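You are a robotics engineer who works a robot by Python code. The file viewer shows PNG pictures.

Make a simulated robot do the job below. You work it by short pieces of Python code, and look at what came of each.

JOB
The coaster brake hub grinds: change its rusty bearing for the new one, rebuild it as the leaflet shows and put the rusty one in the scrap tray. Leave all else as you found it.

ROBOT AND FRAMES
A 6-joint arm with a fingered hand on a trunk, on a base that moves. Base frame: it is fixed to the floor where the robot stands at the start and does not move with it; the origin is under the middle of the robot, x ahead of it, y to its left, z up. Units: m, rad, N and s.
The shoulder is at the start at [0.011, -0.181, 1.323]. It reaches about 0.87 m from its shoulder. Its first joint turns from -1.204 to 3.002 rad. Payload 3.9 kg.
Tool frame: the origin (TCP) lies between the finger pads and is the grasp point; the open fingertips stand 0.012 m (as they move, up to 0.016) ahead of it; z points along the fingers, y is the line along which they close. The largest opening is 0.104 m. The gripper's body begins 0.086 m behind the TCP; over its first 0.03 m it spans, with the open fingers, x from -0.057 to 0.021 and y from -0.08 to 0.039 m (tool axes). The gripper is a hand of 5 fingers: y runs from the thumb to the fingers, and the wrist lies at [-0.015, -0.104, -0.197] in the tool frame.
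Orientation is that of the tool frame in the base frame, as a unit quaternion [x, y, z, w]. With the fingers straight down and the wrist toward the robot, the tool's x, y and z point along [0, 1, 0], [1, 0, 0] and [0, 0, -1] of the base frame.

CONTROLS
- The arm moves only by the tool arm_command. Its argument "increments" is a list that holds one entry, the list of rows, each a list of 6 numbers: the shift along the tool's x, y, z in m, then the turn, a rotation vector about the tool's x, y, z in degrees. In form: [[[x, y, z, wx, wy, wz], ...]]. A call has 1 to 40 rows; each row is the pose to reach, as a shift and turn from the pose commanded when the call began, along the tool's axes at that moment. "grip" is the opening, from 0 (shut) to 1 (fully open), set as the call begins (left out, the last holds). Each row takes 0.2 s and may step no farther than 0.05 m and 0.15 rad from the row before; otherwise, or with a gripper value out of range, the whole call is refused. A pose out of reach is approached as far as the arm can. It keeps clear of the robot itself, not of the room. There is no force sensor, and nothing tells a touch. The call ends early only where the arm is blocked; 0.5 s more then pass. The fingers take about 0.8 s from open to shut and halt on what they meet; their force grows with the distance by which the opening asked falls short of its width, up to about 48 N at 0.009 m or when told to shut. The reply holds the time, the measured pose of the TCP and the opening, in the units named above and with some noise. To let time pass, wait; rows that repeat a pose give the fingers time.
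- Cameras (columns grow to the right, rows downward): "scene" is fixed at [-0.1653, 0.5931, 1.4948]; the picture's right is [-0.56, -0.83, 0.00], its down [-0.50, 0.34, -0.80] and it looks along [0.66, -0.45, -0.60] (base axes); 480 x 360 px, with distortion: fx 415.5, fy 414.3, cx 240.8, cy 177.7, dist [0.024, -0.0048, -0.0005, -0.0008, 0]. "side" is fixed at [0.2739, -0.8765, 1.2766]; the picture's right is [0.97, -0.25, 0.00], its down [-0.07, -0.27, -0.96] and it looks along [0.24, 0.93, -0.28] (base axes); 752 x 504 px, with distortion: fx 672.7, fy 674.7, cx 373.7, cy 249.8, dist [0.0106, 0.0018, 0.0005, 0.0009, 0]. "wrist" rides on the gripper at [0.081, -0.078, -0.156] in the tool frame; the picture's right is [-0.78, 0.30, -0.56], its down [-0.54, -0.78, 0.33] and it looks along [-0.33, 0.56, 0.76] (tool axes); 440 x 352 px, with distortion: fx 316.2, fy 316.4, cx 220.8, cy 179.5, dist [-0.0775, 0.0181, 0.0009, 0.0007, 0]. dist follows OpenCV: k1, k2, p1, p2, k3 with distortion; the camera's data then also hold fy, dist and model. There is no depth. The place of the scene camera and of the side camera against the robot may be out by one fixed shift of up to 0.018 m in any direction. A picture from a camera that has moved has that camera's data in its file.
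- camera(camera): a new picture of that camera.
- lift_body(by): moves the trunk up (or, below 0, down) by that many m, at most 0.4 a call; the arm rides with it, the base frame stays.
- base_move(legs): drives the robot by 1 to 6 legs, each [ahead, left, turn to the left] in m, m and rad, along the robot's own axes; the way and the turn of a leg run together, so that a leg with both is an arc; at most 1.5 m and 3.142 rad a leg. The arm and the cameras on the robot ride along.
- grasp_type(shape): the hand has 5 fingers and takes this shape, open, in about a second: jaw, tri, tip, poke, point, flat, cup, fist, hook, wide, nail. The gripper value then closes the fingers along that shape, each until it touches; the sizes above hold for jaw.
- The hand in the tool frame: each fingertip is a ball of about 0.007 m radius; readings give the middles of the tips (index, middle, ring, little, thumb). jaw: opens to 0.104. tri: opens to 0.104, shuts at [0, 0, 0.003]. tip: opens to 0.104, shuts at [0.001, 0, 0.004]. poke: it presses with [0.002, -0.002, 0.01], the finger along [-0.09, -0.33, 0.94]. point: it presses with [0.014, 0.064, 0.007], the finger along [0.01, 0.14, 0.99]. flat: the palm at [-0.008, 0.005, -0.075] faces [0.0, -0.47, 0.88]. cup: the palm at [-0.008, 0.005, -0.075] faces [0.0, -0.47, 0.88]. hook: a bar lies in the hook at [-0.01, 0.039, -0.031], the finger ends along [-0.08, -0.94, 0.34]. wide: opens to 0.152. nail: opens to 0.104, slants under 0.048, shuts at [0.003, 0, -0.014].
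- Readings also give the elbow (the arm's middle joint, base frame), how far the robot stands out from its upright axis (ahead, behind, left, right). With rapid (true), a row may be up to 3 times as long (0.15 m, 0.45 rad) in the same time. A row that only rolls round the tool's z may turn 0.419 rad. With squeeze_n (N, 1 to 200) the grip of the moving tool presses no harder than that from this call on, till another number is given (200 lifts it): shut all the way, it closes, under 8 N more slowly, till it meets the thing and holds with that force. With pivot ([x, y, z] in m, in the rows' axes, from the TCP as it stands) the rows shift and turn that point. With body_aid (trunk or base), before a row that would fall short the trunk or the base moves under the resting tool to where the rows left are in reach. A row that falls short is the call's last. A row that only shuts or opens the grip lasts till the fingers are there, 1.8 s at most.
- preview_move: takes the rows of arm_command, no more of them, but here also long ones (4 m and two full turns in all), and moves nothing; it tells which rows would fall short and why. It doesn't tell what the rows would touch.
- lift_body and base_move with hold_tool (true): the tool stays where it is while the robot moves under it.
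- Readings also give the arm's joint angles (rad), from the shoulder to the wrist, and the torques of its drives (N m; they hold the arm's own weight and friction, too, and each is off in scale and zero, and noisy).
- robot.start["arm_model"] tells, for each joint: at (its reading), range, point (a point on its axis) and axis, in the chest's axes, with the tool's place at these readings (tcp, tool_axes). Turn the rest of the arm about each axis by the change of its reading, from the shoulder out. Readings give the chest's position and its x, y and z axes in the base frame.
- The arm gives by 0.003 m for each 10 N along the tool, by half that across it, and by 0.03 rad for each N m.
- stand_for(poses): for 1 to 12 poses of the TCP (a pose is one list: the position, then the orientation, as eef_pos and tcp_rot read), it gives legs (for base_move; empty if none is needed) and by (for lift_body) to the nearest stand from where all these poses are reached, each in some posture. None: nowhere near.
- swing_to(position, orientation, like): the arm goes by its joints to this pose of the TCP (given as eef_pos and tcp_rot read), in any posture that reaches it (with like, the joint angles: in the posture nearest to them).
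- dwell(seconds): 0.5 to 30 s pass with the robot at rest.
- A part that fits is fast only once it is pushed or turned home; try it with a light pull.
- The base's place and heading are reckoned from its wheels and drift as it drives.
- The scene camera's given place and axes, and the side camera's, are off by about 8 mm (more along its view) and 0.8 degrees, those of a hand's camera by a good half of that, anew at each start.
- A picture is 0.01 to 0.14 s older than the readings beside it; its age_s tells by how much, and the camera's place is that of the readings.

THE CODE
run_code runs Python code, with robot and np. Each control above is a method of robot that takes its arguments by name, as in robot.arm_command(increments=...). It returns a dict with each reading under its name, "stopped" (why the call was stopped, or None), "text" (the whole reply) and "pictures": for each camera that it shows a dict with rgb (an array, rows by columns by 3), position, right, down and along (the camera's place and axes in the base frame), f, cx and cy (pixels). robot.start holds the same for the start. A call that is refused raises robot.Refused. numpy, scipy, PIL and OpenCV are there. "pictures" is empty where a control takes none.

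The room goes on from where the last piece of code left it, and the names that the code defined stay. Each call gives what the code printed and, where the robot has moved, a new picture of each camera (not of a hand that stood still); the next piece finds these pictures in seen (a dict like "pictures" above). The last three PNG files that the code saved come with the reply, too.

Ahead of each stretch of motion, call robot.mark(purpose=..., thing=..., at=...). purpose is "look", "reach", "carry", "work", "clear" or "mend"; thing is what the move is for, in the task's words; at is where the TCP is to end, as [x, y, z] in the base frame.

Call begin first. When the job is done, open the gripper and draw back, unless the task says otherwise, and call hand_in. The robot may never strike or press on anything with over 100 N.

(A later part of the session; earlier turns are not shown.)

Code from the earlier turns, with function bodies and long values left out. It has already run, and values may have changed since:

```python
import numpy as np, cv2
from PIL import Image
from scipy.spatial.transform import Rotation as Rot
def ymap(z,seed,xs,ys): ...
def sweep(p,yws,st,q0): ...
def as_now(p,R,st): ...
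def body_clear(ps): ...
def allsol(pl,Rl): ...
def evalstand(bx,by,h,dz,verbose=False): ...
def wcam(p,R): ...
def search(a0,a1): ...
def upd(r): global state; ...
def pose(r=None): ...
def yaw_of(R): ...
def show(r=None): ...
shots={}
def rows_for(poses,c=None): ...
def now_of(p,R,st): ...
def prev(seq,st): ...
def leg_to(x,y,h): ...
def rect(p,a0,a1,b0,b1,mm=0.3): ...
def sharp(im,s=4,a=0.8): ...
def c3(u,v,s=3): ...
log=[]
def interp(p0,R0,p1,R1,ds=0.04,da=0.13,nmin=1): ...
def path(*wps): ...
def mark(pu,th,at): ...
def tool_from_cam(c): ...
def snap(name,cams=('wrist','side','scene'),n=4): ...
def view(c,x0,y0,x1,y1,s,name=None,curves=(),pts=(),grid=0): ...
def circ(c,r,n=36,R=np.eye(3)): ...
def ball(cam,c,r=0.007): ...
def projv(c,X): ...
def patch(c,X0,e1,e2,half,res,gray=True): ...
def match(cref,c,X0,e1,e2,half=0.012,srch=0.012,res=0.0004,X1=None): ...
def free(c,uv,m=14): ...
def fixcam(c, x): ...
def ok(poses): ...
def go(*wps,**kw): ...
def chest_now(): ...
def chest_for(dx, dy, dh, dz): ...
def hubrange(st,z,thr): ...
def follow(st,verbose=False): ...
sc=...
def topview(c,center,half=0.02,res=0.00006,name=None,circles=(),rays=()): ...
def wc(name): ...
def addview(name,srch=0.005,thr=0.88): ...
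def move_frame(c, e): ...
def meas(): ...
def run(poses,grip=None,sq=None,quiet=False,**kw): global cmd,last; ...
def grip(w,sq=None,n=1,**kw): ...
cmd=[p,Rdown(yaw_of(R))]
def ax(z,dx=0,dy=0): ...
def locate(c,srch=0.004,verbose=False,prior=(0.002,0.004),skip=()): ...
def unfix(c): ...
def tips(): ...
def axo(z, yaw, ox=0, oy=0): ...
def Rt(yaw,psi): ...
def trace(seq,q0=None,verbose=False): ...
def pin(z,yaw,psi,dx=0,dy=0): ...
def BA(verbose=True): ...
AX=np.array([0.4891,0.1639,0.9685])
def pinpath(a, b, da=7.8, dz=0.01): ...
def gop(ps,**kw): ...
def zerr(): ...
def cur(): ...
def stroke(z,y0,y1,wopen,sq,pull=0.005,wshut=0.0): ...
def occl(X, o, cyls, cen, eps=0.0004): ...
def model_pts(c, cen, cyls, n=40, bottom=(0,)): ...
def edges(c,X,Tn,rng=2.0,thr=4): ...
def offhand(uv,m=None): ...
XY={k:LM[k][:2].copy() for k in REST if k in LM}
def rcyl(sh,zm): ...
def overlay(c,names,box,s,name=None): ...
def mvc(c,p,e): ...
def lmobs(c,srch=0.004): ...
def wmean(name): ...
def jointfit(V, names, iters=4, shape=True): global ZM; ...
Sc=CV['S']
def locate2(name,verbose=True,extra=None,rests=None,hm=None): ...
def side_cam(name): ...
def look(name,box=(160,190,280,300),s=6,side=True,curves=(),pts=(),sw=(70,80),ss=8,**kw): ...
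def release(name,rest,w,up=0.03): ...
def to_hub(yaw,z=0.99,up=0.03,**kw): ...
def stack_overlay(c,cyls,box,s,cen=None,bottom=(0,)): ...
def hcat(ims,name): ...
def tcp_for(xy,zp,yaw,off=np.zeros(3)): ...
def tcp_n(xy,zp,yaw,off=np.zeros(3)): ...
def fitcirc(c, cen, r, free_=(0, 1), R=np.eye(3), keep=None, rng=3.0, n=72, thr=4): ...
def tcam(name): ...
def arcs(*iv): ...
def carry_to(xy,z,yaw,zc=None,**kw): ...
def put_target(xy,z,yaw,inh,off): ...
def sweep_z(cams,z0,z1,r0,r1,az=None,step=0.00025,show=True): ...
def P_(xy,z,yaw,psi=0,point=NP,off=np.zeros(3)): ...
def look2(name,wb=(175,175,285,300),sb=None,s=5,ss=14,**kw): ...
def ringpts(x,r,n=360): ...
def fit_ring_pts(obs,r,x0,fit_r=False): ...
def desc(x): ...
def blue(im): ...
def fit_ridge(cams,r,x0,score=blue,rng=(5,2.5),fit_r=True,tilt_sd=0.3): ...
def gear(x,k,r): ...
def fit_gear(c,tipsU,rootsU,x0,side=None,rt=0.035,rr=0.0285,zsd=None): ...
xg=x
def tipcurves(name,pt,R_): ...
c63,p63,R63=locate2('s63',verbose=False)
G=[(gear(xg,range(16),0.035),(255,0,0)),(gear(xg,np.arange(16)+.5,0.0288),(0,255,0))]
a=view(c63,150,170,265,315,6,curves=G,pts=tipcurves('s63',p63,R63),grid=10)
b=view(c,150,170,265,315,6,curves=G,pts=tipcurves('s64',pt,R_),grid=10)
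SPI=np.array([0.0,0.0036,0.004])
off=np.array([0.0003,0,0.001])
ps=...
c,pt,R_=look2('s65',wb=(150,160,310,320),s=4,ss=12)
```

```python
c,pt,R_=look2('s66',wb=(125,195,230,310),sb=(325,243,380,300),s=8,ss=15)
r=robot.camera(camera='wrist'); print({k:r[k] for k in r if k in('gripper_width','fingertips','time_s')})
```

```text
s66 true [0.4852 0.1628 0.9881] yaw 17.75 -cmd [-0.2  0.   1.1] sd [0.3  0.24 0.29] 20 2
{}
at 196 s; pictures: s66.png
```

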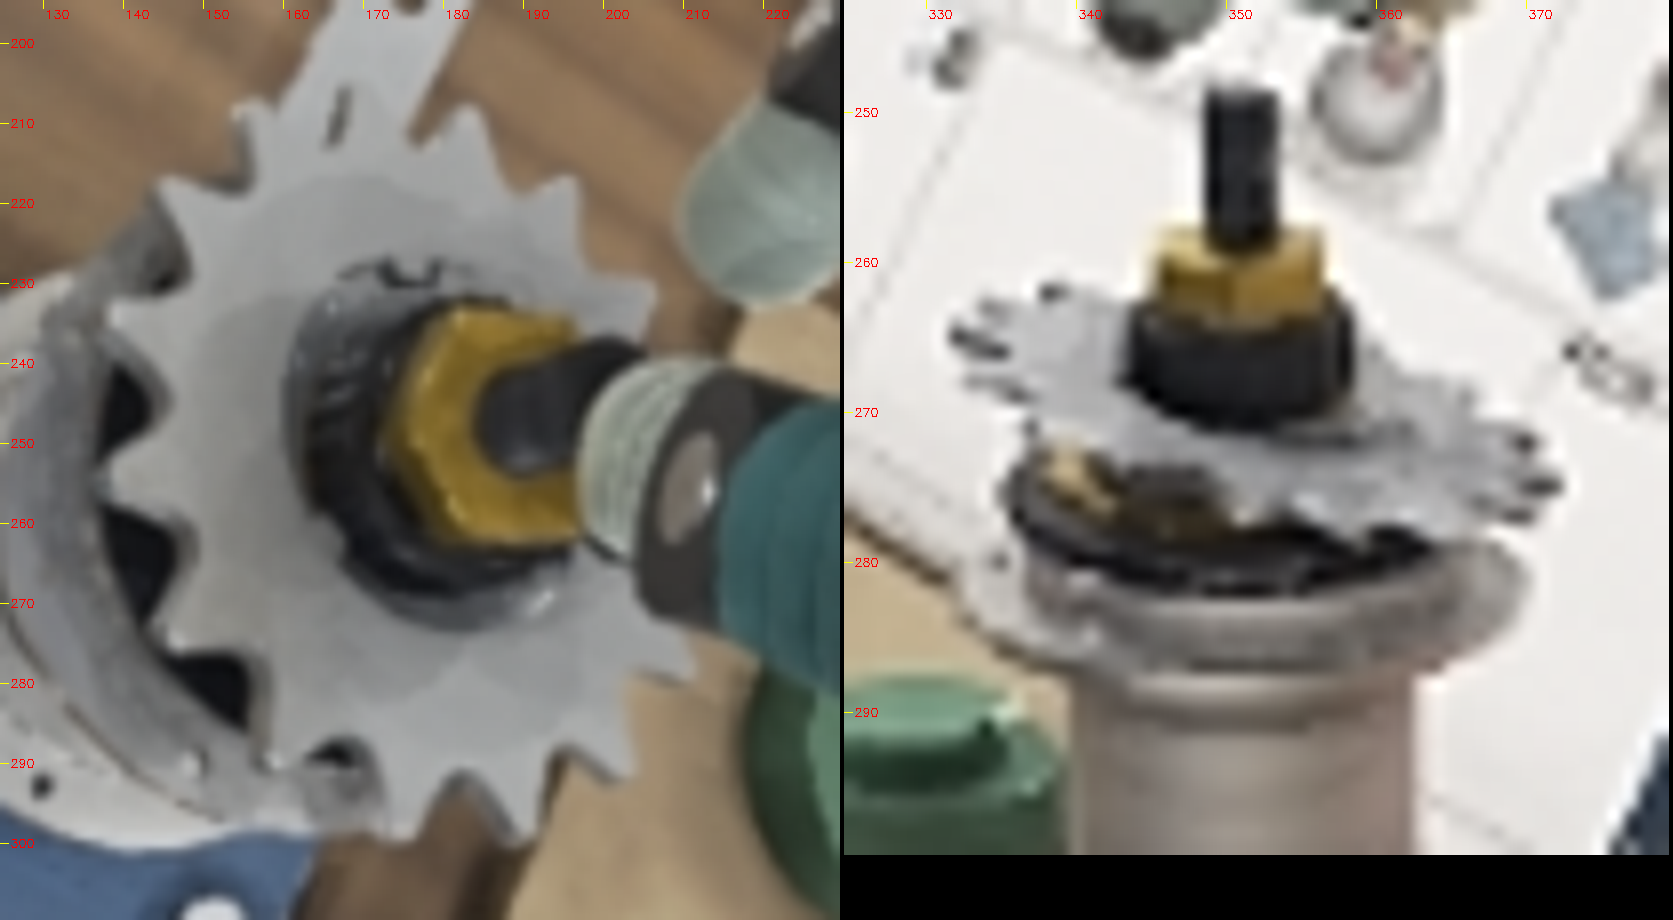

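```python
cd=side_cam('s66')
T={0:(155,207.5),2:(182.5,207.8),3:(195.8,216.8),4:(206,230),7:(211,278.5),8:(203,291.8),9:(190,299.5),10:(174.5,299),12:(145.7,275),13:(138.5,255),14:(138,232.8),15:(144.8,217)}
Rr={0.5:(161,214),1.5:(176.3,214),2.5:(189,219),3.5:(197.5,229),7.5:(203,277),8.5:(195,286.5),9.5:(183,291),10.5:(170,287),11.5:(158,277),12.5:(149,262),13.5:(146,245),14.5:(149.5,230),15.5:(156,218.5)}
SU=np.array([(331.5,264.5),(333,267.5),(333.8,262.5),(338,261.5),(370.5,271.5),(372.3,274.5),(370.3,276.7),(365.5,278.2),(359,278.5),(365.5,268.5)])
best=None
for ph in range(-10,70,10):
    x0=np.r_[0.491,0.164,0.934,0.0,0.25,np.radians(ph)]; x,e=fit_gear(c,T,Rr,x0,(cd,SU))
    if best is None or e<best[1]: best=(x,e)
x,e=best; print(desc(x),'phase',np.degrees(x[5]),x[6:],e)
G=[(gear(x,range(16),0.035+x[6]),(255,0,0)),(gear(x,np.arange(16)+.5,0.0285+x[7]),(0,255,0))]
hcat([view(c,125,195,230,310,7,curves=G,grid=10),view(cd,325,243,380,300,14,curves=G,grid=5)],'o.png')
for k in np.arange(16)+.5:
    q=gear(x,[k],0.03)[0]; print(k,q.round(4),'az %.1f'%np.degrees(np.arctan2(*(q-x[:3])[1::-1])))
xg=x
```

```text
centre [0.491  0.1637 0.9335] tilt 14.5 toward az -17.9 phase 75.67706097109698 [ 0.0001 -0.0001] 0.9900119505258368
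0.5 [0.5038 0.1908 0.9325] az 64.7
1.5 [0.5129 0.1839 0.9298] az 42.7
2.5 [0.5186 0.1739 0.9276] az 20.3
3.5 [0.5201 0.1624 0.9263] az -2.6
4.5 [0.5172 0.1511 0.9261] az -25.8
5.5 [0.5103 0.1416 0.9271] az -48.9
6.5 [0.5004 0.1356 0.929 ] az -71.5
7.5 [0.4892 0.1338 0.9316] az -93.5
8.5 [0.4782 0.1366 0.9346] az -115.3
9.5 [0.4692 0.1435 0.9373] az -137.3
10.5 [0.4635 0.1535 0.9395] az -159.7
11.5 [0.4619 0.165  0.9408] az 177.4
12.5 [0.4649 0.1764 0.941 ] az 154.2
13.5 [0.4718 0.1858 0.94  ] az 131.1
14.5 [0.4816 0.1918 0.9381] az 108.5
15.5 [0.4929 0.1936 0.9355] az 86.5
at 196 s; pictures: o.png
```

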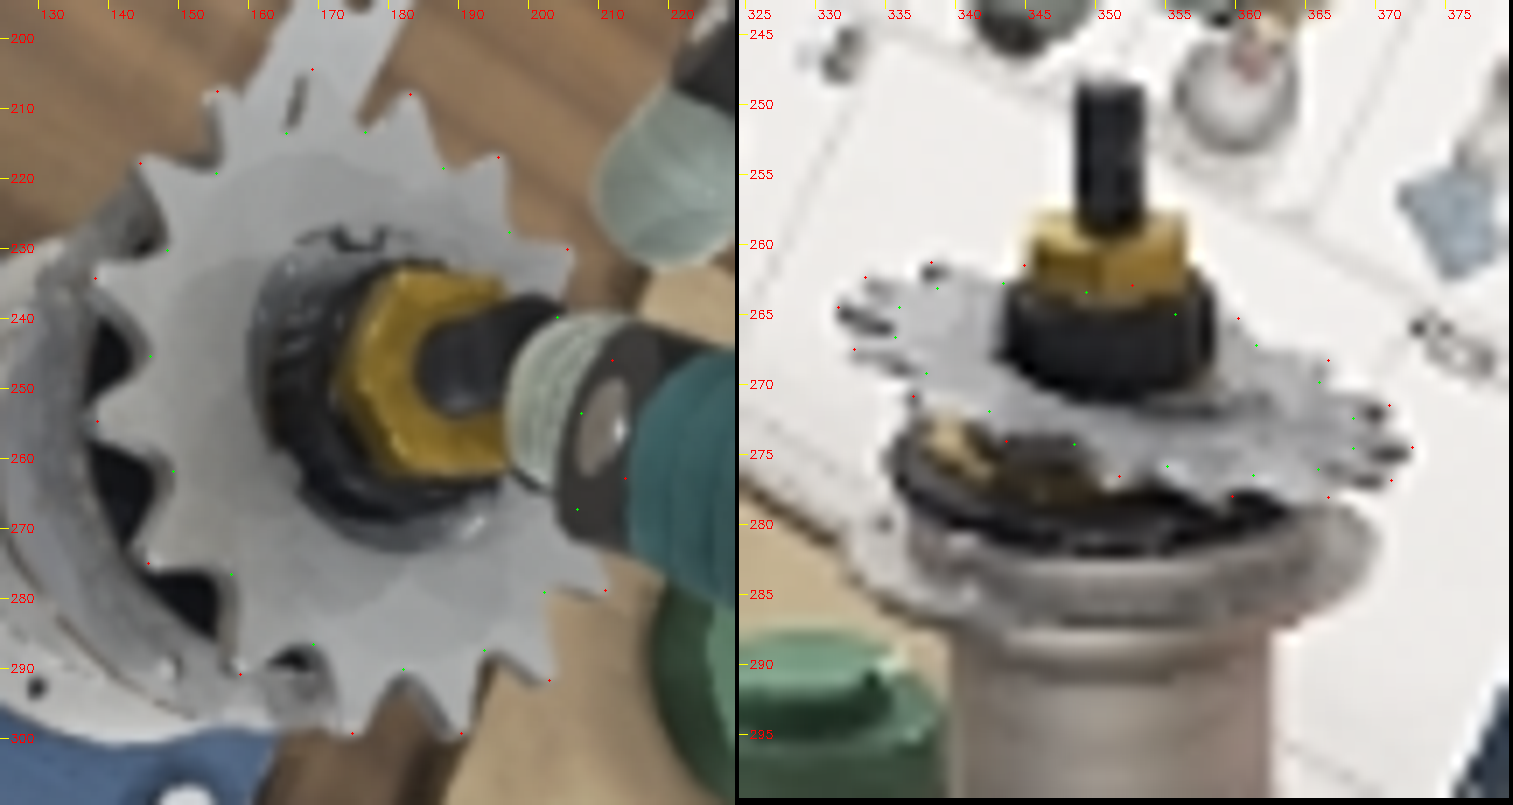

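```python
n_=ringpts(xg,1,4)[1]; mid=xg[:3]-0.0013*n_
yv=gear(xg,[0.5],1.0)[0]-xg[:3]; Rg=np.c_[np.cross(yv,-n_),yv,-n_]; print(yaw_of(Rg),Rg)
off=np.array([0.0002,-0.0002,0.0011])
SPI=np.array([0,0,0.0028])
p=mid-Rg@SPI-off
mark('mend','sprocket',p)
Rm=Rot.from_matrix(np.array([cmd[1],Rg])).mean().as_matrix()
go((np.r_[p[:2],0.984],Rm,0.03,0.145),(p+[0,0,0.035],Rg,0.03,0.145),(p+[0,0,0.012],Rg,0.012),(p,Rg,0.006),grip=0.079,sq=200)
c,pt,R_=look2('s67',wb=(150,160,310,320),s=4,ss=12)
print('centre in tool',R_.T@(mid-pt)); tips()
```

```text
64.6690930698463 [[-0.872   0.4276 -0.2382]
 [ 0.422   0.9033  0.0769]
 [ 0.2481 -0.0335 -0.9682]]
t198.5 [0.4903 0.1636 0.935 ] yaw 64.9 err [-0.9 -0.2  1.1] [0.12 0.15 0.2 ] w77.2 I [ 0.3 46.3  3.8] T [ -0.2 -48.1   2.7] 
s67 true [0.4915 0.1635 0.9338] yaw 64.96 -cmd [ 0.3 -0.3 -0.1] sd [0.23 0.13 0.29] 19 6
centre in tool [0.0004 0.     0.0017]
tips [[0.3, 46.3, 3.8], [-8.8, -3.7, -46.6], [-0.2, -48.1, 2.7]] tau [20.46, 2.43, -0.05, 5.56, -0.27, 0.78, -0.01]
at 199 s; pictures: scene, wrist, side, s67.png
```

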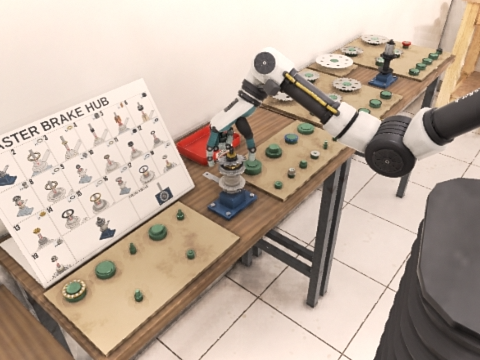

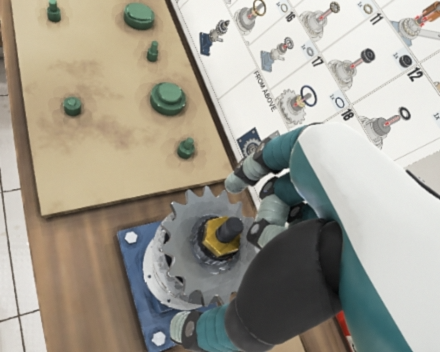

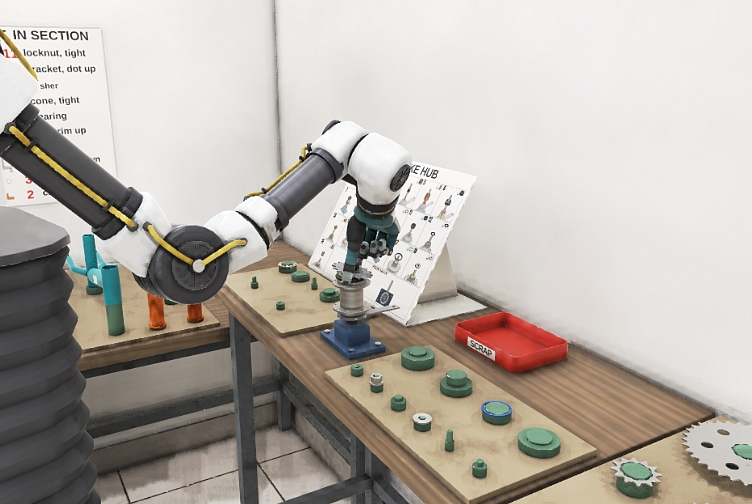

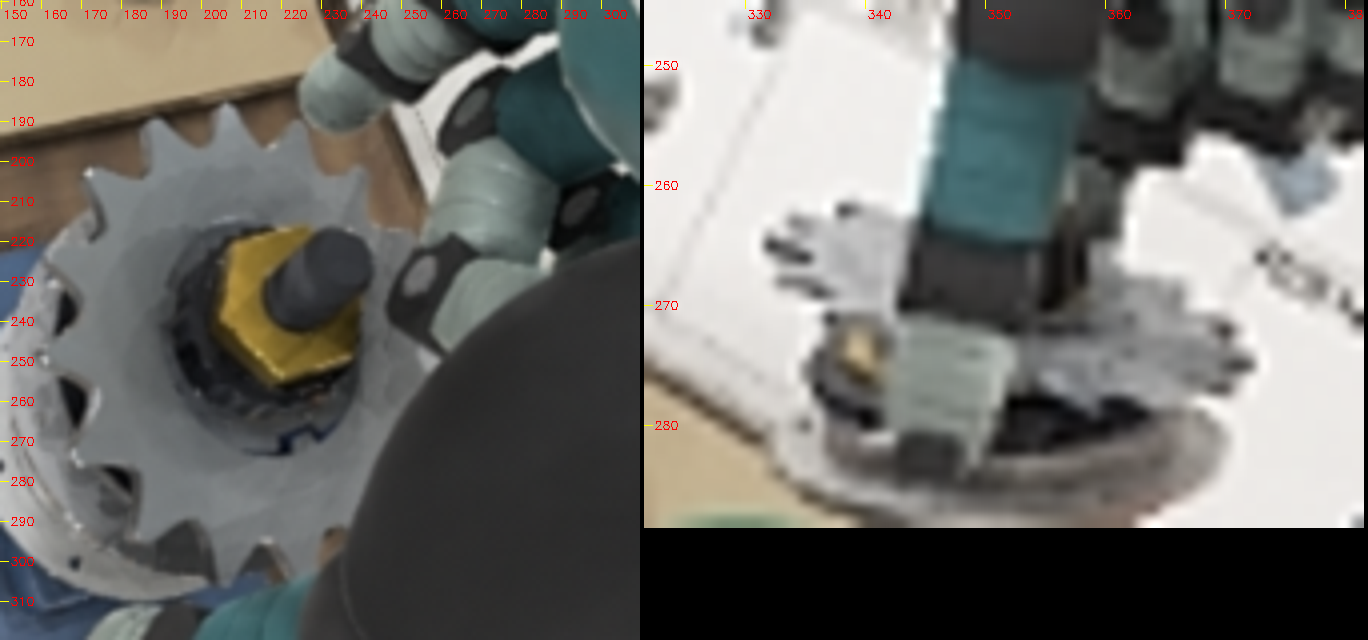

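```python
grip(0.0,9)
c,pt,R_=look2('s68',wb=(150,160,310,320),s=4,ss=12); tips()
```

```text
t200.1 [0.4921 0.1636 0.9355] yaw 64.9 err [ 0.9 -0.2  1.6] [ 0.05 -0.07  0.27] w49.9 I [ 1.4 28.   3.2] T [ -0.7 -34.2   2.9] 
s68 true [0.4919 0.1635 0.9349] yaw 64.94 -cmd [ 0.7 -0.3  1. ] sd [0.21 0.13 0.24] 19 6
tips [[1.4, 28.0, 3.2], [-9.0, -3.0, -53.2], [-0.7, -34.2, 2.9]] tau [19.67, 2.79, -0.11, 5.44, -0.01, 0.62, 0.03]
at 200 s; pictures: scene, wrist, side, s68.png
```

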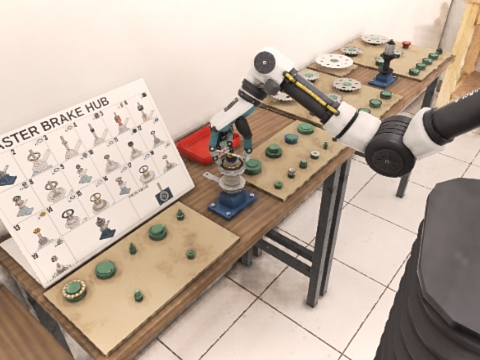

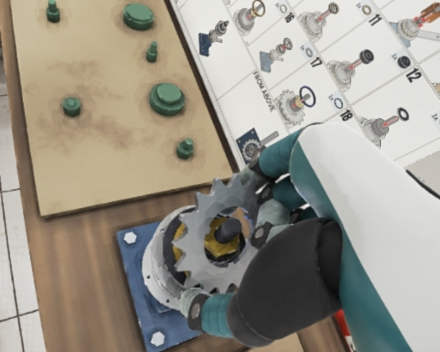

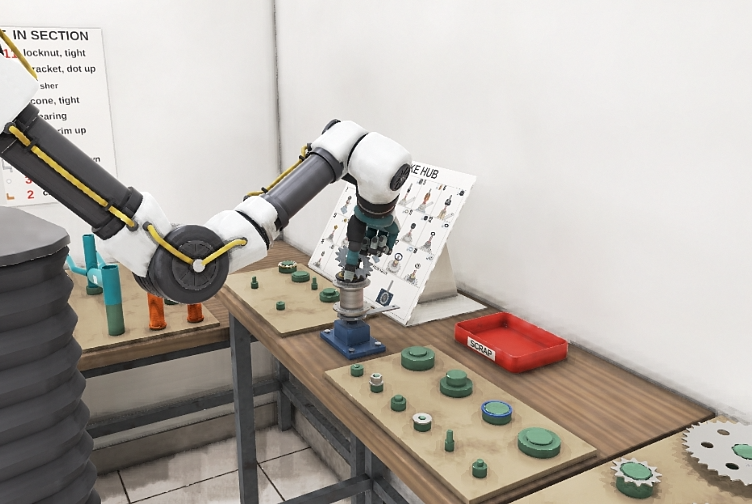

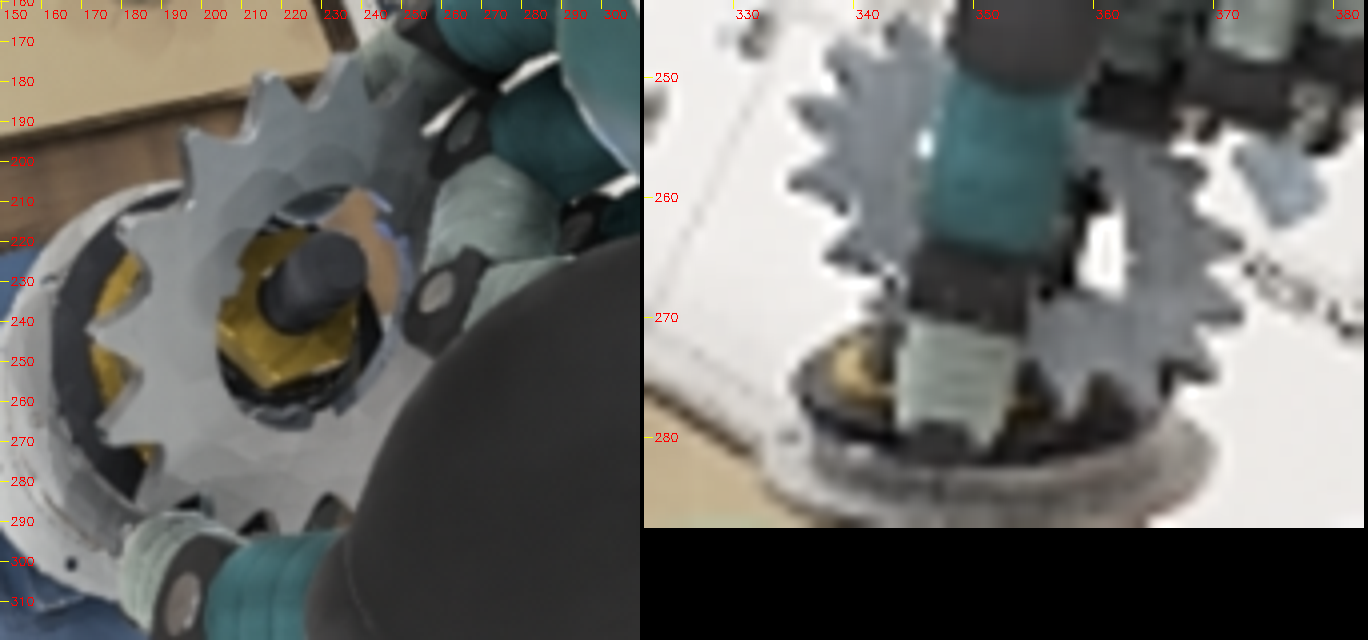

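```python
cd=side_cam('s68')
hcat([view(c,160,165,275,300,7,grid=10,pts=tipcurves('s68',pt,R_)),view(cd,325,235,385,295,15,grid=5)],'o.png')
sc=shots['s68']['scene']; Image.fromarray(view(sc,200,120,270,190,12,grid=10)).save('o2.png')
```

```text
Traceback (most recent call last):
  File "code105", line 3, in <module>
    sc=shots['s68']['scene']; Image.fromarray(view(sc,200,120,270,190,12,grid=10)).save('o2.png')
       ~~~~~~~~~~~~^^^^^^^^^
KeyError: 'scene'
at 200 s; pictures: o.png
```

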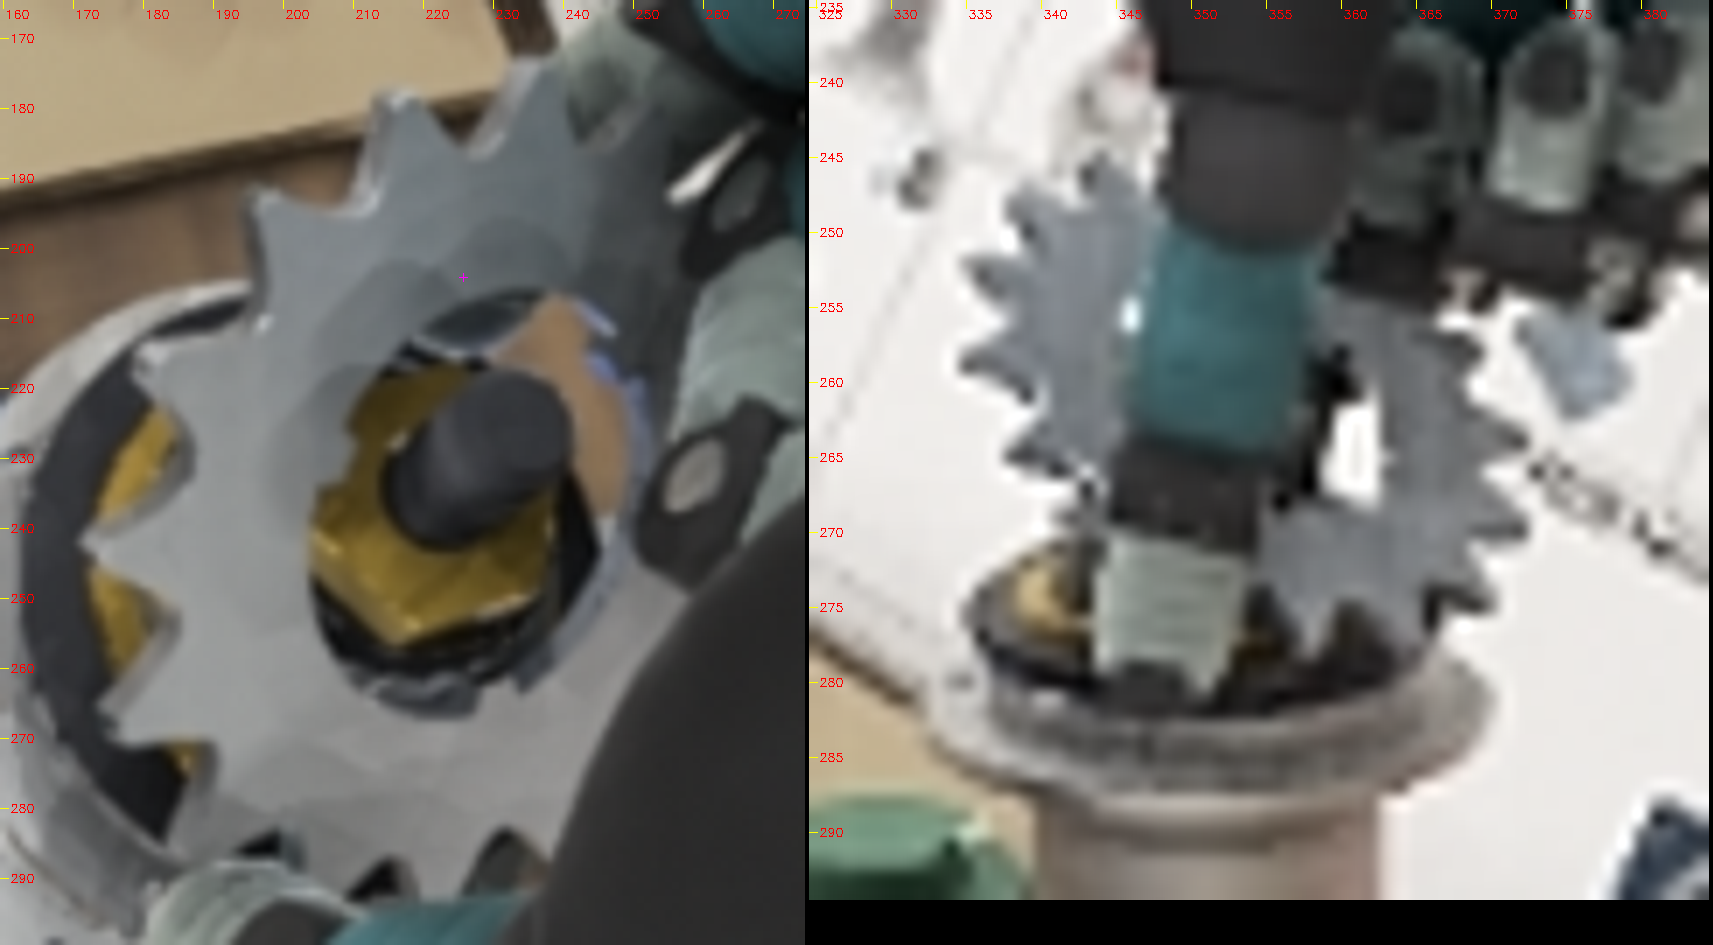

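```python
T={0:(234,174),-1:(215.5,178),-2:(197,193),-3:(180.5,216.5),-4:(172,242.5),-5:(176,267.5)}
Rr={0.5:(244,187),-0.5:(229,186),-1.5:(212.5,194),-2.5:(198,211),-3.5:(187.5,232),-4.5:(185,253),-5.5:(190,272),-7.5:(215,287),-8.5:(231.5,282.5)}
SU=np.array([(344,245),(338,247.5),(334.7,252),(334.5,258.5),(337.7,264.5),(369,257.5),(372,263.5),(372,269.7),(370,274.5),(365,277.5),(358,278)])
best=None
for ph in range(40,120,10):
    x0=np.r_[0.491,0.166,0.948,0.45,0.0,np.radians(ph)]; x,e=fit_gear(c,T,Rr,x0,(cd,SU))
    if best is None or e<best[1]: best=(x,e)
x,e=best; print(desc(x),'phase',np.degrees(x[5]),x[6:],e)
G=[(gear(x,range(16),0.035+x[6]),(255,0,0)),(gear(x,np.arange(16)+.5,0.0285+x[7]),(0,255,0))]
hcat([view(c,160,165,275,300,6,curves=G,grid=10),view(cd,325,235,385,295,13,curves=G,grid=5)],'o.png')
print('centre tool',(R_.T@(x[:3]-pt)*1e3).round(1),'normal tool',R_.T@ringpts(x,1,4)[1])
for k in range(-9,7): print(k,(R_.T@(gear(x,[k],0.035)[0]-pt)*1e3).round(1))
```

```text
centre [0.4946 0.1637 0.9482] tilt 38.5 toward az -59.4 phase 95.26845466102407 [-0.  0.] 1.2136048686233887
centre tool [  1.    0.8 -13.5] normal tool [-0.307  -0.3775 -0.8736]
-9 [-25.4 -15.3   2.7]
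-8 [-15.7 -24.8   3.4]
-7 [ -3.4 -30.5   1.6]
-6 [  9.6 -31.3  -2.6]
-5 [ 21.2 -27.3  -8.5]
-4 [ 29.8 -19.  -15.1]
-3 [ 34.   -7.7 -21.4]
-2 [ 33.2   4.9 -26.6]
-1 [ 27.5  16.9 -29.8]
0 [ 17.8  26.5 -30.5]
1 [  5.5  32.1 -28.6]
2 [ -7.5  33.  -24.4]
3 [-19.2  28.9 -18.6]
4 [-27.8  20.6 -12. ]
5 [-32.    9.3  -5.6]
6 [-31.2  -3.3  -0.4]
at 200 s; pictures: o.png
```

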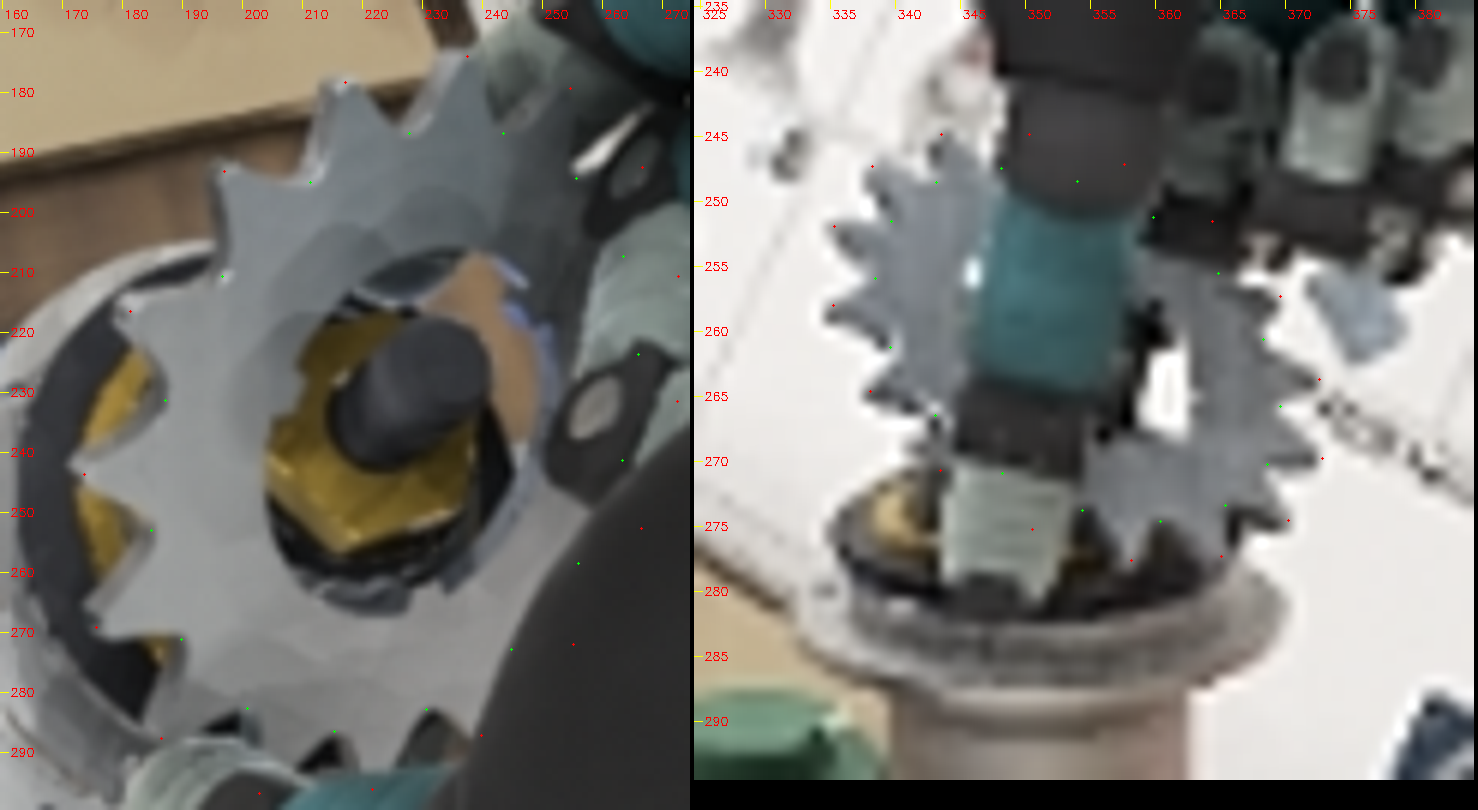

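```python
for l in log[:30]:
    ft=np.array(l[9])*1e3
    if ft[1][2]>-20: print('%.1f'%l[0],'w %.1f'%(l[5]*1e3),'I',ft[0].round(1),'M',ft[1].round(1),'R',ft[2].round(1),'T',ft[4].round(1))
mark('mend','sprocket',cmd[0])
grip(0.062,200)
c,pt,R_=look2('s69',wb=(150,160,310,320),s=4,ss=12); tips()
```

```text
Traceback (most recent call last):
  File "code107", line 2, in <module>
    ft=np.array(l[9])*1e3
                ~^^^
IndexError: tuple index out of range
at 200 s; pictures: none, as the robot has not moved
```

```python
for k,d in shots.items():
    if 'state' in d and 'fingertips' in d['state']:
        ft=np.array(d['state']['fingertips'])*1e3
        if ft[1][2]>-20: print(k,'w %.1f'%(d['state']['gripper_width']*1e3),ft.round(1).tolist())
mark('mend','sprocket',cmd[0])
grip(0.062,200)
c,pt,R_=look2('s69',wb=(150,160,310,320),s=4,ss=12); tips()
```

```text
s1 w 103.6 [[5.7, 57.9, 3.6], [-10.5, 59.0, 4.1], [-28.1, 58.1, 0.7], [-43.0, 57.0, -18.4], [0.3, -59.7, 2.5]]
s2 w 103.6 [[5.7, 57.9, 3.6], [-10.5, 59.0, 4.1], [-28.1, 58.1, 0.7], [-43.0, 57.0, -18.4], [0.3, -59.7, 2.5]]
s3 w 103.6 [[5.7, 57.9, 3.6], [-10.5, 59.0, 4.1], [-28.1, 58.1, 0.7], [-43.0, 57.0, -18.4], [0.3, -59.7, 2.5]]
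s10 w 33.1 [[8.4, 21.5, 4.0], [-9.0, 23.8, 3.7], [-25.0, -6.9, -56.1], [-35.7, -8.0, -61.8], [-0.4, -20.7, 2.5]]
s11 w 10.8 [[8.3, 9.7, 4.2], [-10.5, 11.3, 3.5], [-24.3, -7.5, -58.6], [-35.4, -6.7, -64.3], [1.0, -11.6, 1.8]]
s12 w 5.4 [[6.4, 7.6, 3.2], [-10.2, 5.7, 1.1], [-25.5, -4.6, -66.7], [-37.2, -5.9, -70.7], [10.6, 5.1, -3.6]]
s13 w 36.7 [[9.2, 24.9, 4.6], [-9.3, 24.8, 4.7], [-25.3, -7.1, -54.9], [-36.0, -7.9, -62.1], [0.7, -25.6, 2.6]]
s14 w 12.0 [[9.5, 12.9, 3.5], [-9.3, 8.5, 3.2], [-25.3, -6.8, -58.7], [-36.7, -7.2, -64.5], [0.7, -12.3, 2.0]]
s15 w 9.0 [[9.5, 12.9, 3.5], [-11.3, 7.2, 3.1], [-24.3, -5.7, -58.6], [-36.9, -7.5, -66.1], [1.5, -12.4, 1.9]]
s16 w 6.6 [[4.5, 13.5, 4.3], [-10.7, -2.8, -1.4], [-25.2, -6.7, -61.5], [-36.9, -7.5, -66.1], [2.2, -9.8, 2.2]]
t201.4 [0.4919 0.1639 0.9349] yaw 65.0 err [0.7 0.1 1. ] [0.05 0.   0.3 ] w64.3 I [ 0.6 38.   4.3] T [  0.2 -39.3   4.4] 
s69 true [0.4917 0.1637 0.9343] yaw 64.97 -cmd [ 0.6 -0.1  0.4] sd [0.22 0.12 0.23] 19 6
tips [[0.6, 38.0, 4.3], [-8.9, -4.3, -48.3], [0.2, -39.3, 4.4]] tau [19.93, 3.13, -0.02, 5.62, -0.15, 0.68, 0.01]
at 201 s; pictures: scene, wrist, side, s69.png
```

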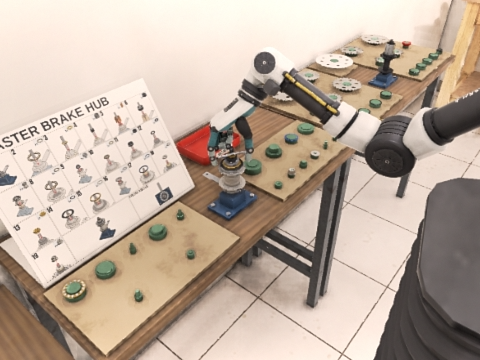

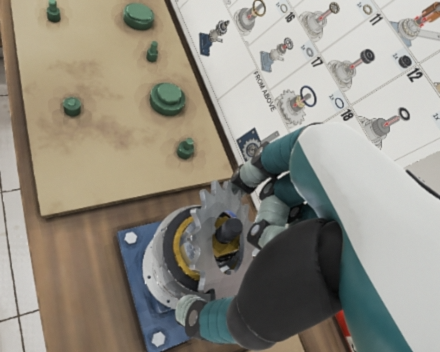

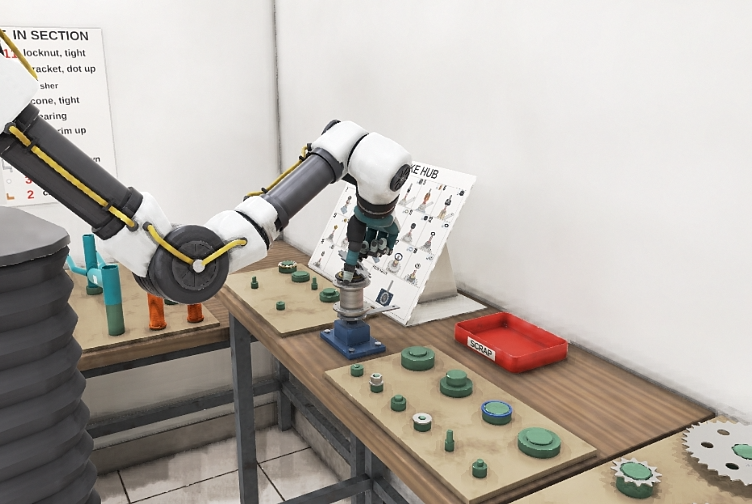

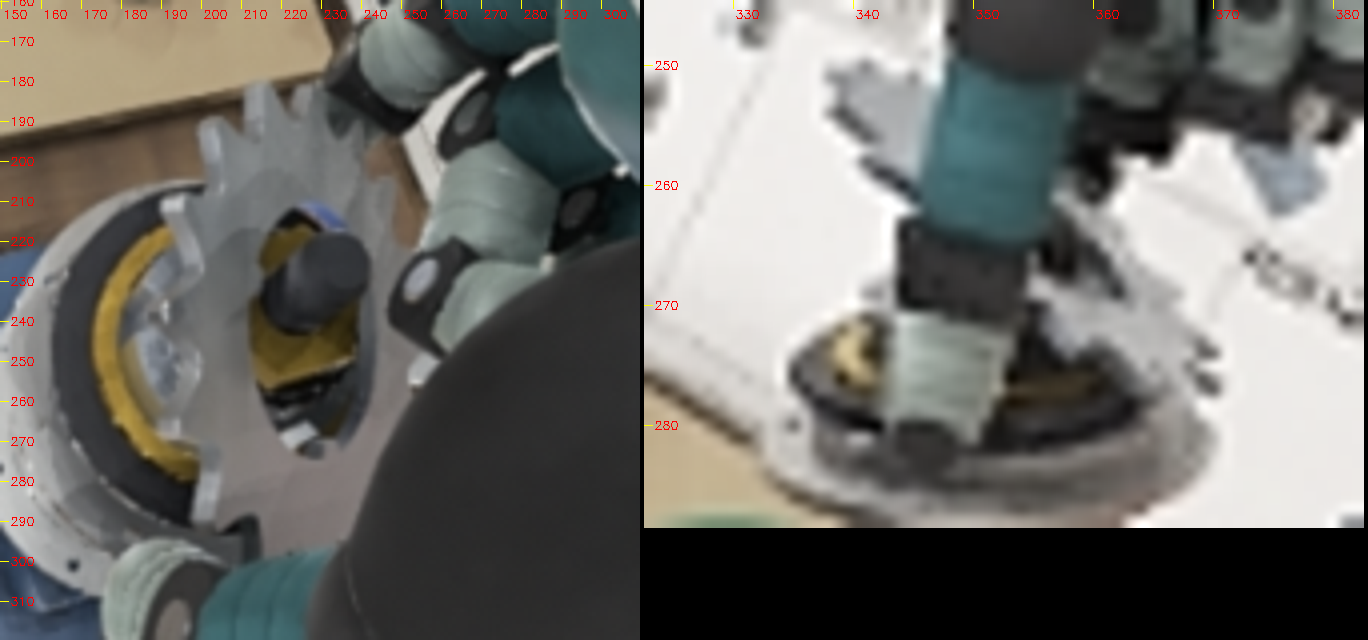

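```python
cd=side_cam('s69')
hcat([view(c,165,170,265,305,7,grid=10,pts=tipcurves('s69',pt,R_)),view(cd,325,238,380,295,16,grid=5)],'o.png')
d=snap('tmp',('scene',),n=6); sc=dict(Sc); sc['rgb']=d['scene']['rgb']; Image.fromarray(view(sc,205,135,260,185,14,grid=10)).save('o2.png')
```

```text
at 201 s; pictures: o.png, o2.png
```

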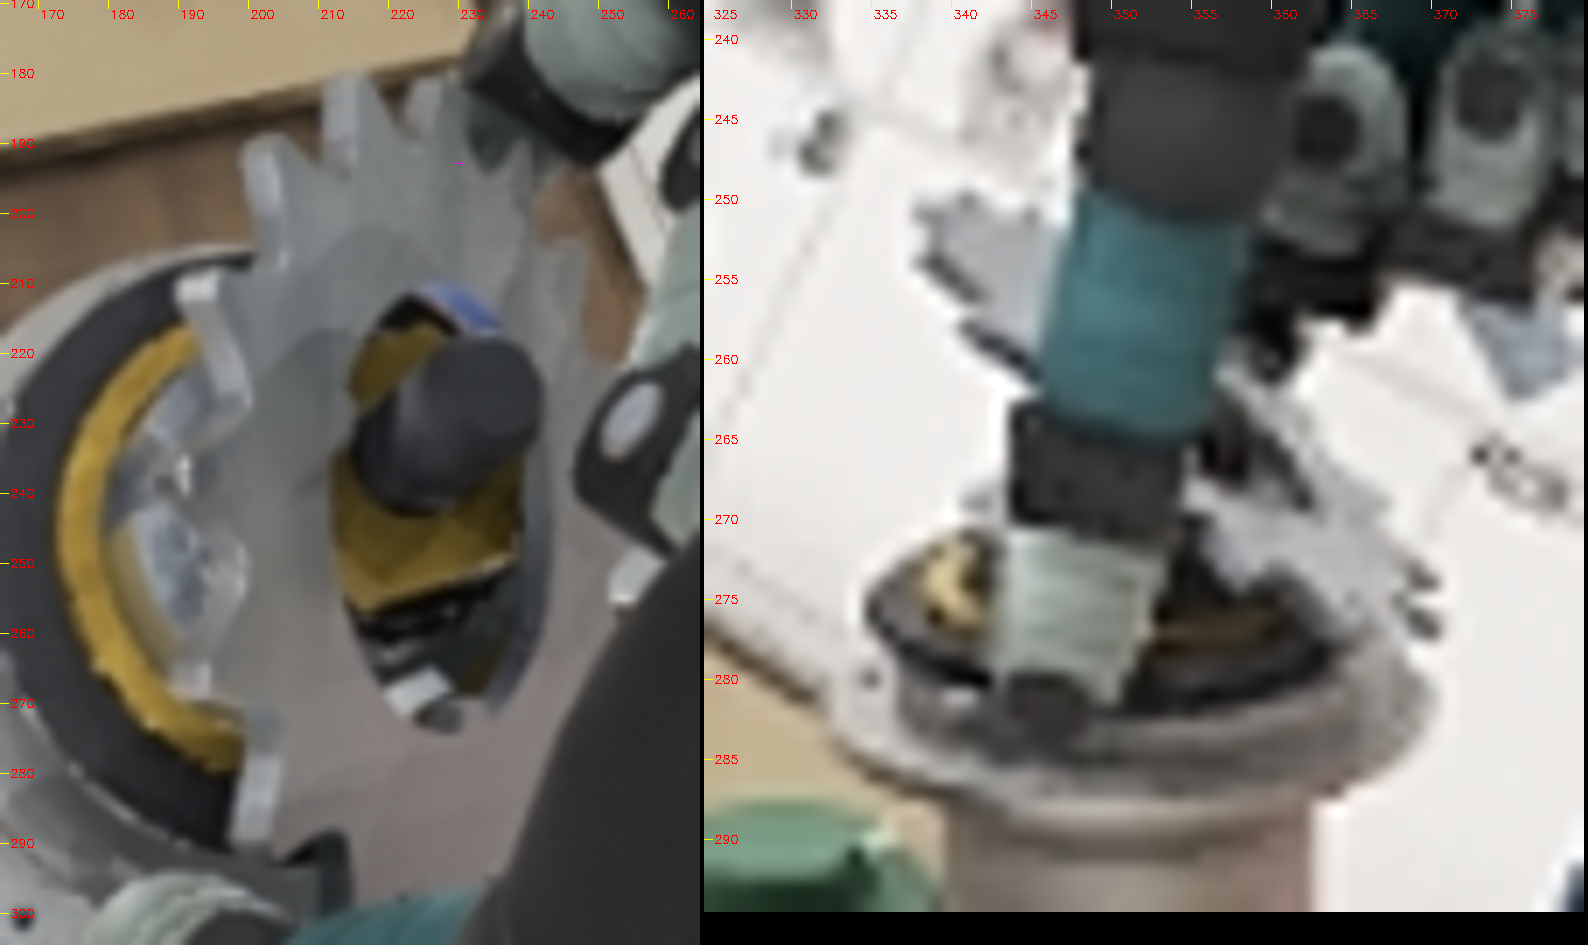

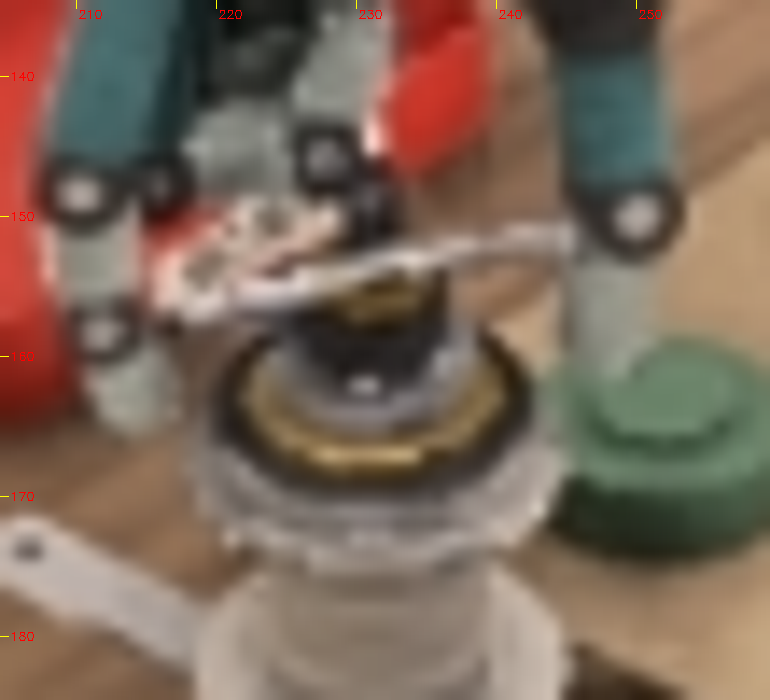

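```python
T={0:(229,181),-1:(217,180.5),-2:(204.5,190),-3:(195,210),-4:(191.5,237),-5:(194.5,266),-6:(203,289),1:(239.5,190.5),2:(247,205.5)}
Rr={-0.5:(225,190),-1.5:(215,194.5),-2.5:(205.5,208),-3.5:(200,228),-4.5:(199.5,250),-5.5:(204,272),-6.5:(212,288)}
SU=np.array([(338,250.5),(338,253.5),(341,257.5),(341,249.5),(370,273.5),(370,276.5),(367,268.5),(365,277.5)])
best=None
for ph in range(60,130,10):
    x0=np.r_[0.493,0.163,0.948,0.25,0.6,np.radians(ph)]; x,e=fit_gear(c,T,Rr,x0,(cd,SU))
    if best is None or e<best[1]: best=(x,e)
x,e=best; print(desc(x),'phase',np.degrees(x[5]),x[6:],e)
G=[(gear(x,range(16),0.035+x[6]),(255,0,0)),(gear(x,np.arange(16)+.5,0.0285+x[7]),(0,255,0))]
hcat([view(c,165,170,265,305,6,curves=G,grid=10),view(cd,325,238,380,295,13,curves=G,grid=5),view(sc,205,135,260,185,10,curves=G,grid=10,pts=tipcurves('s69',pt,R_))],'o.png')
print('centre tool',(R_.T@(x[:3]-pt)*1e3).round(1),'normal tool',R_.T@ringpts(x,1,4)[1])
for k in range(-9,7): print(k,(R_.T@(gear(x,[k],0.035)[0]-pt)*1e3).round(1), gear(x,[k],0.0175)[0].round(4), np.hypot(*(gear(x,[k],0.0175)[0][:2]-AX[:2])).round(4))
xg=x
```

```text
centre [0.4952 0.1622 0.9442] tilt 39.9 toward az -16.4 phase 92.05483055641857 [-0.0005  0.    ] 0.7947160908308362
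centre tool [ -1.2  -0.2 -10.5] normal tool [-0.4224  0.07   -0.9037]
-9 [-25.7 -23.2  -0.8] [0.4999 0.1471 0.9368] 0.02
-8 [-16.2 -31.5  -5.9] [0.4946 0.1451 0.9406] 0.0196
-7 [ -4.4 -35.1 -11.8] [0.4894 0.1457 0.945 ] 0.0182
-6 [  8.  -33.3 -17.4] [0.485  0.1489 0.9492] 0.0155
-5 [ 18.9 -26.5 -22. ] [0.4822 0.1541 0.9527] 0.012
-4 [ 26.8 -15.7 -24.8] [0.4814 0.1605 0.9548] 0.0084
-3 [ 30.4  -2.6 -25.5] [0.4827 0.1672 0.9554] 0.0072
-2 [ 29.2  10.9 -23.9] [0.4859 0.1731 0.9542] 0.0098
-1 [ 23.4  22.7 -20.2] [0.4905 0.1774 0.9515] 0.0136
0 [ 13.8  31.  -15.1] [0.4958 0.1794 0.9477] 0.0168
1 [ 2.  34.6 -9.3] [0.501  0.1787 0.9434] 0.019
2 [-10.3  32.8  -3.7] [0.5054 0.1756 0.9391] 0.02
3 [-21.3  26.1   0.9] [0.5082 0.1704 0.9357] 0.0201
4 [-29.1  15.3   3.7] [0.509  0.1639 0.9335] 0.0199
5 [-32.8   2.1   4.4] [0.5077 0.1573 0.933 ] 0.0197
6 [-31.6 -11.4   2.8] [0.5045 0.1513 0.9341] 0.0199
at 201 s; pictures: o.png
```

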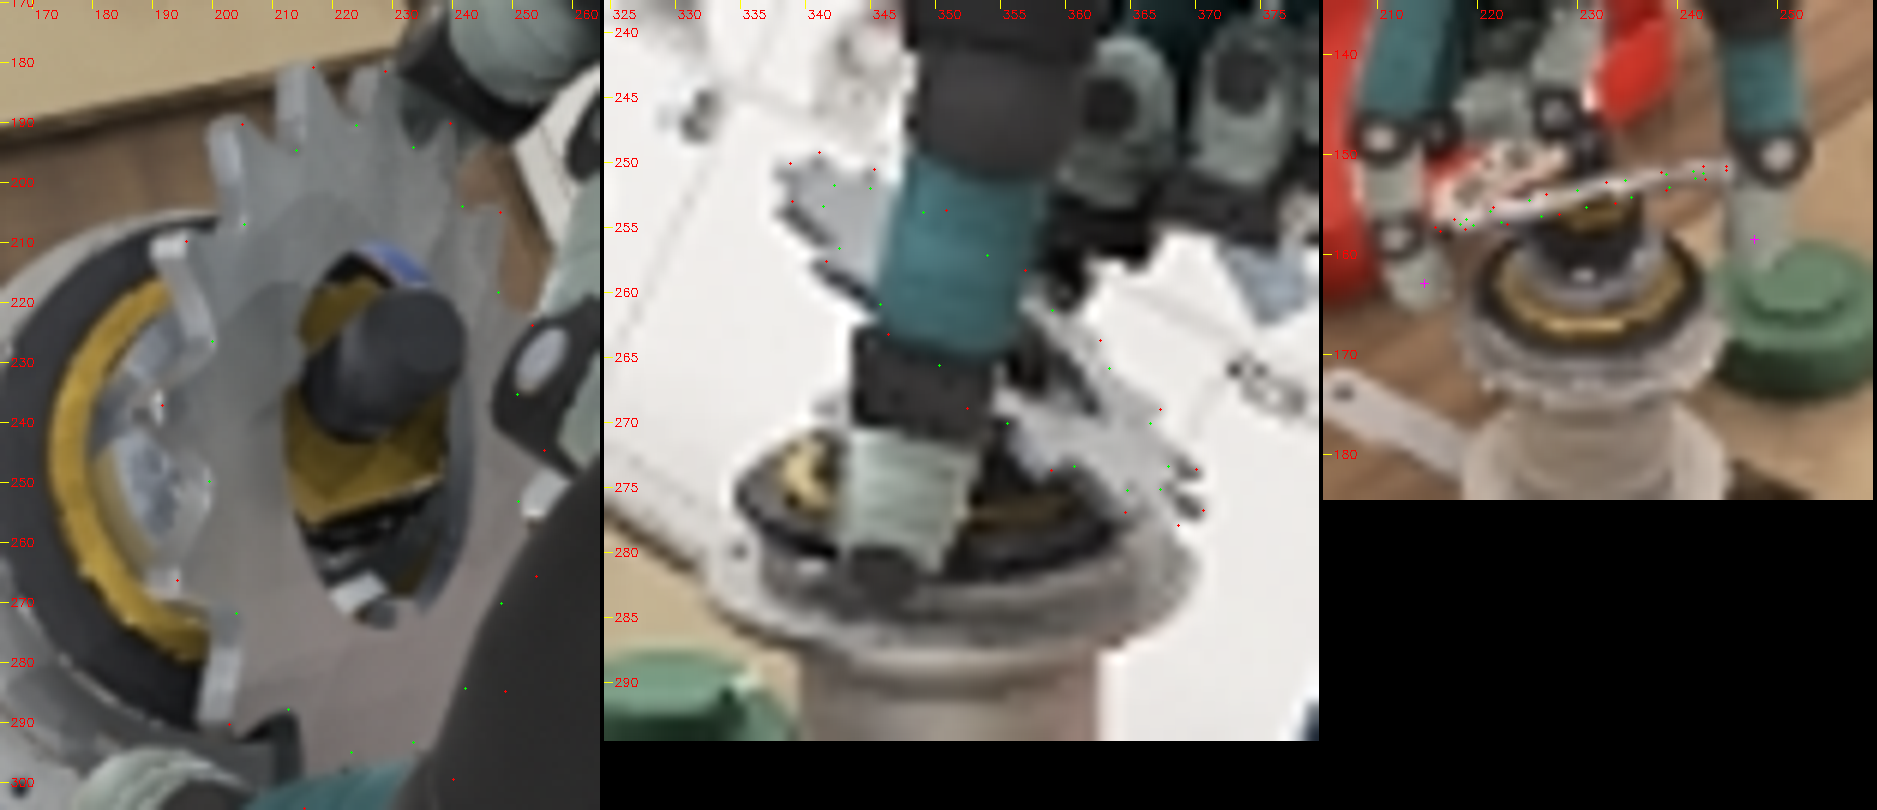

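```python
for l in log:
    if len(l)>9 and 160<l[0]<168:
        ft=np.array(l[9]); W=[l[3]+l[4]@ft[i] for i in (0,4)]
        print('%.1f'%l[0],'zcmd %.4f meas %.4f'%(l[1][2],l[3][2]),'w %.1f'%(l[5]*1e3),[('r %.1f az %.1f z %.4f'%(np.hypot(*(w[:2]-AX[:2]))*1e3,np.degrees(np.arctan2(*(w[:2]-AX[:2])[::-1])),w[2])) for w in W],'tau',l[7][:2])
ims=[]
for k in ['s50','s51','s52','s53','s54','s55']:
    print(k,shots[k]['state']['time_s'])
```

```text
160.4 zcmd 0.9297 meas 0.9310 w 90.3 ['r 48.2 az 19.9 z 0.9254', 'r 50.9 az -159.5 z 0.9283'] tau [16.84, -0.26]
161.8 zcmd 0.9297 meas 0.9234 w 51.7 ['r 33.4 az 19.7 z 0.9188', 'r 36.5 az -156.7 z 0.9193'] tau [23.67, -1.14]
162.7 zcmd 0.9337 meas 0.9269 w 58.4 ['r 36.8 az 16.6 z 0.9224', 'r 36.8 az -154.2 z 0.9246'] tau [24.61, -0.89]
164.2 zcmd 0.9367 meas 0.9360 w 43.5 ['r 27.3 az 19.4 z 0.9335', 'r 29.5 az -160.8 z 0.9344'] tau [19.77, -1.7]
165.0 zcmd 0.9367 meas 0.9364 w 56.7 ['r 36.5 az 18.6 z 0.9324', 'r 35.6 az -161.9 z 0.9351'] tau [17.41, -0.07]
165.8 zcmd 0.9367 meas 0.9364 w 64.9 ['r 40.2 az 18.3 z 0.9322', 'r 40.2 az -159.7 z 0.9332'] tau [17.06, -0.09]
167.1 zcmd 0.9367 meas 0.9365 w 87.2 ['r 50.2 az 19.1 z 0.9321', 'r 52.7 az -160.3 z 0.9326'] tau [17.3, 0.08]
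s50 161.8
s51 162.7
s52 164.2
s53 165.0
s54 165.8
s55 167.1
at 201 s; pictures: none, as the robot has not moved
```

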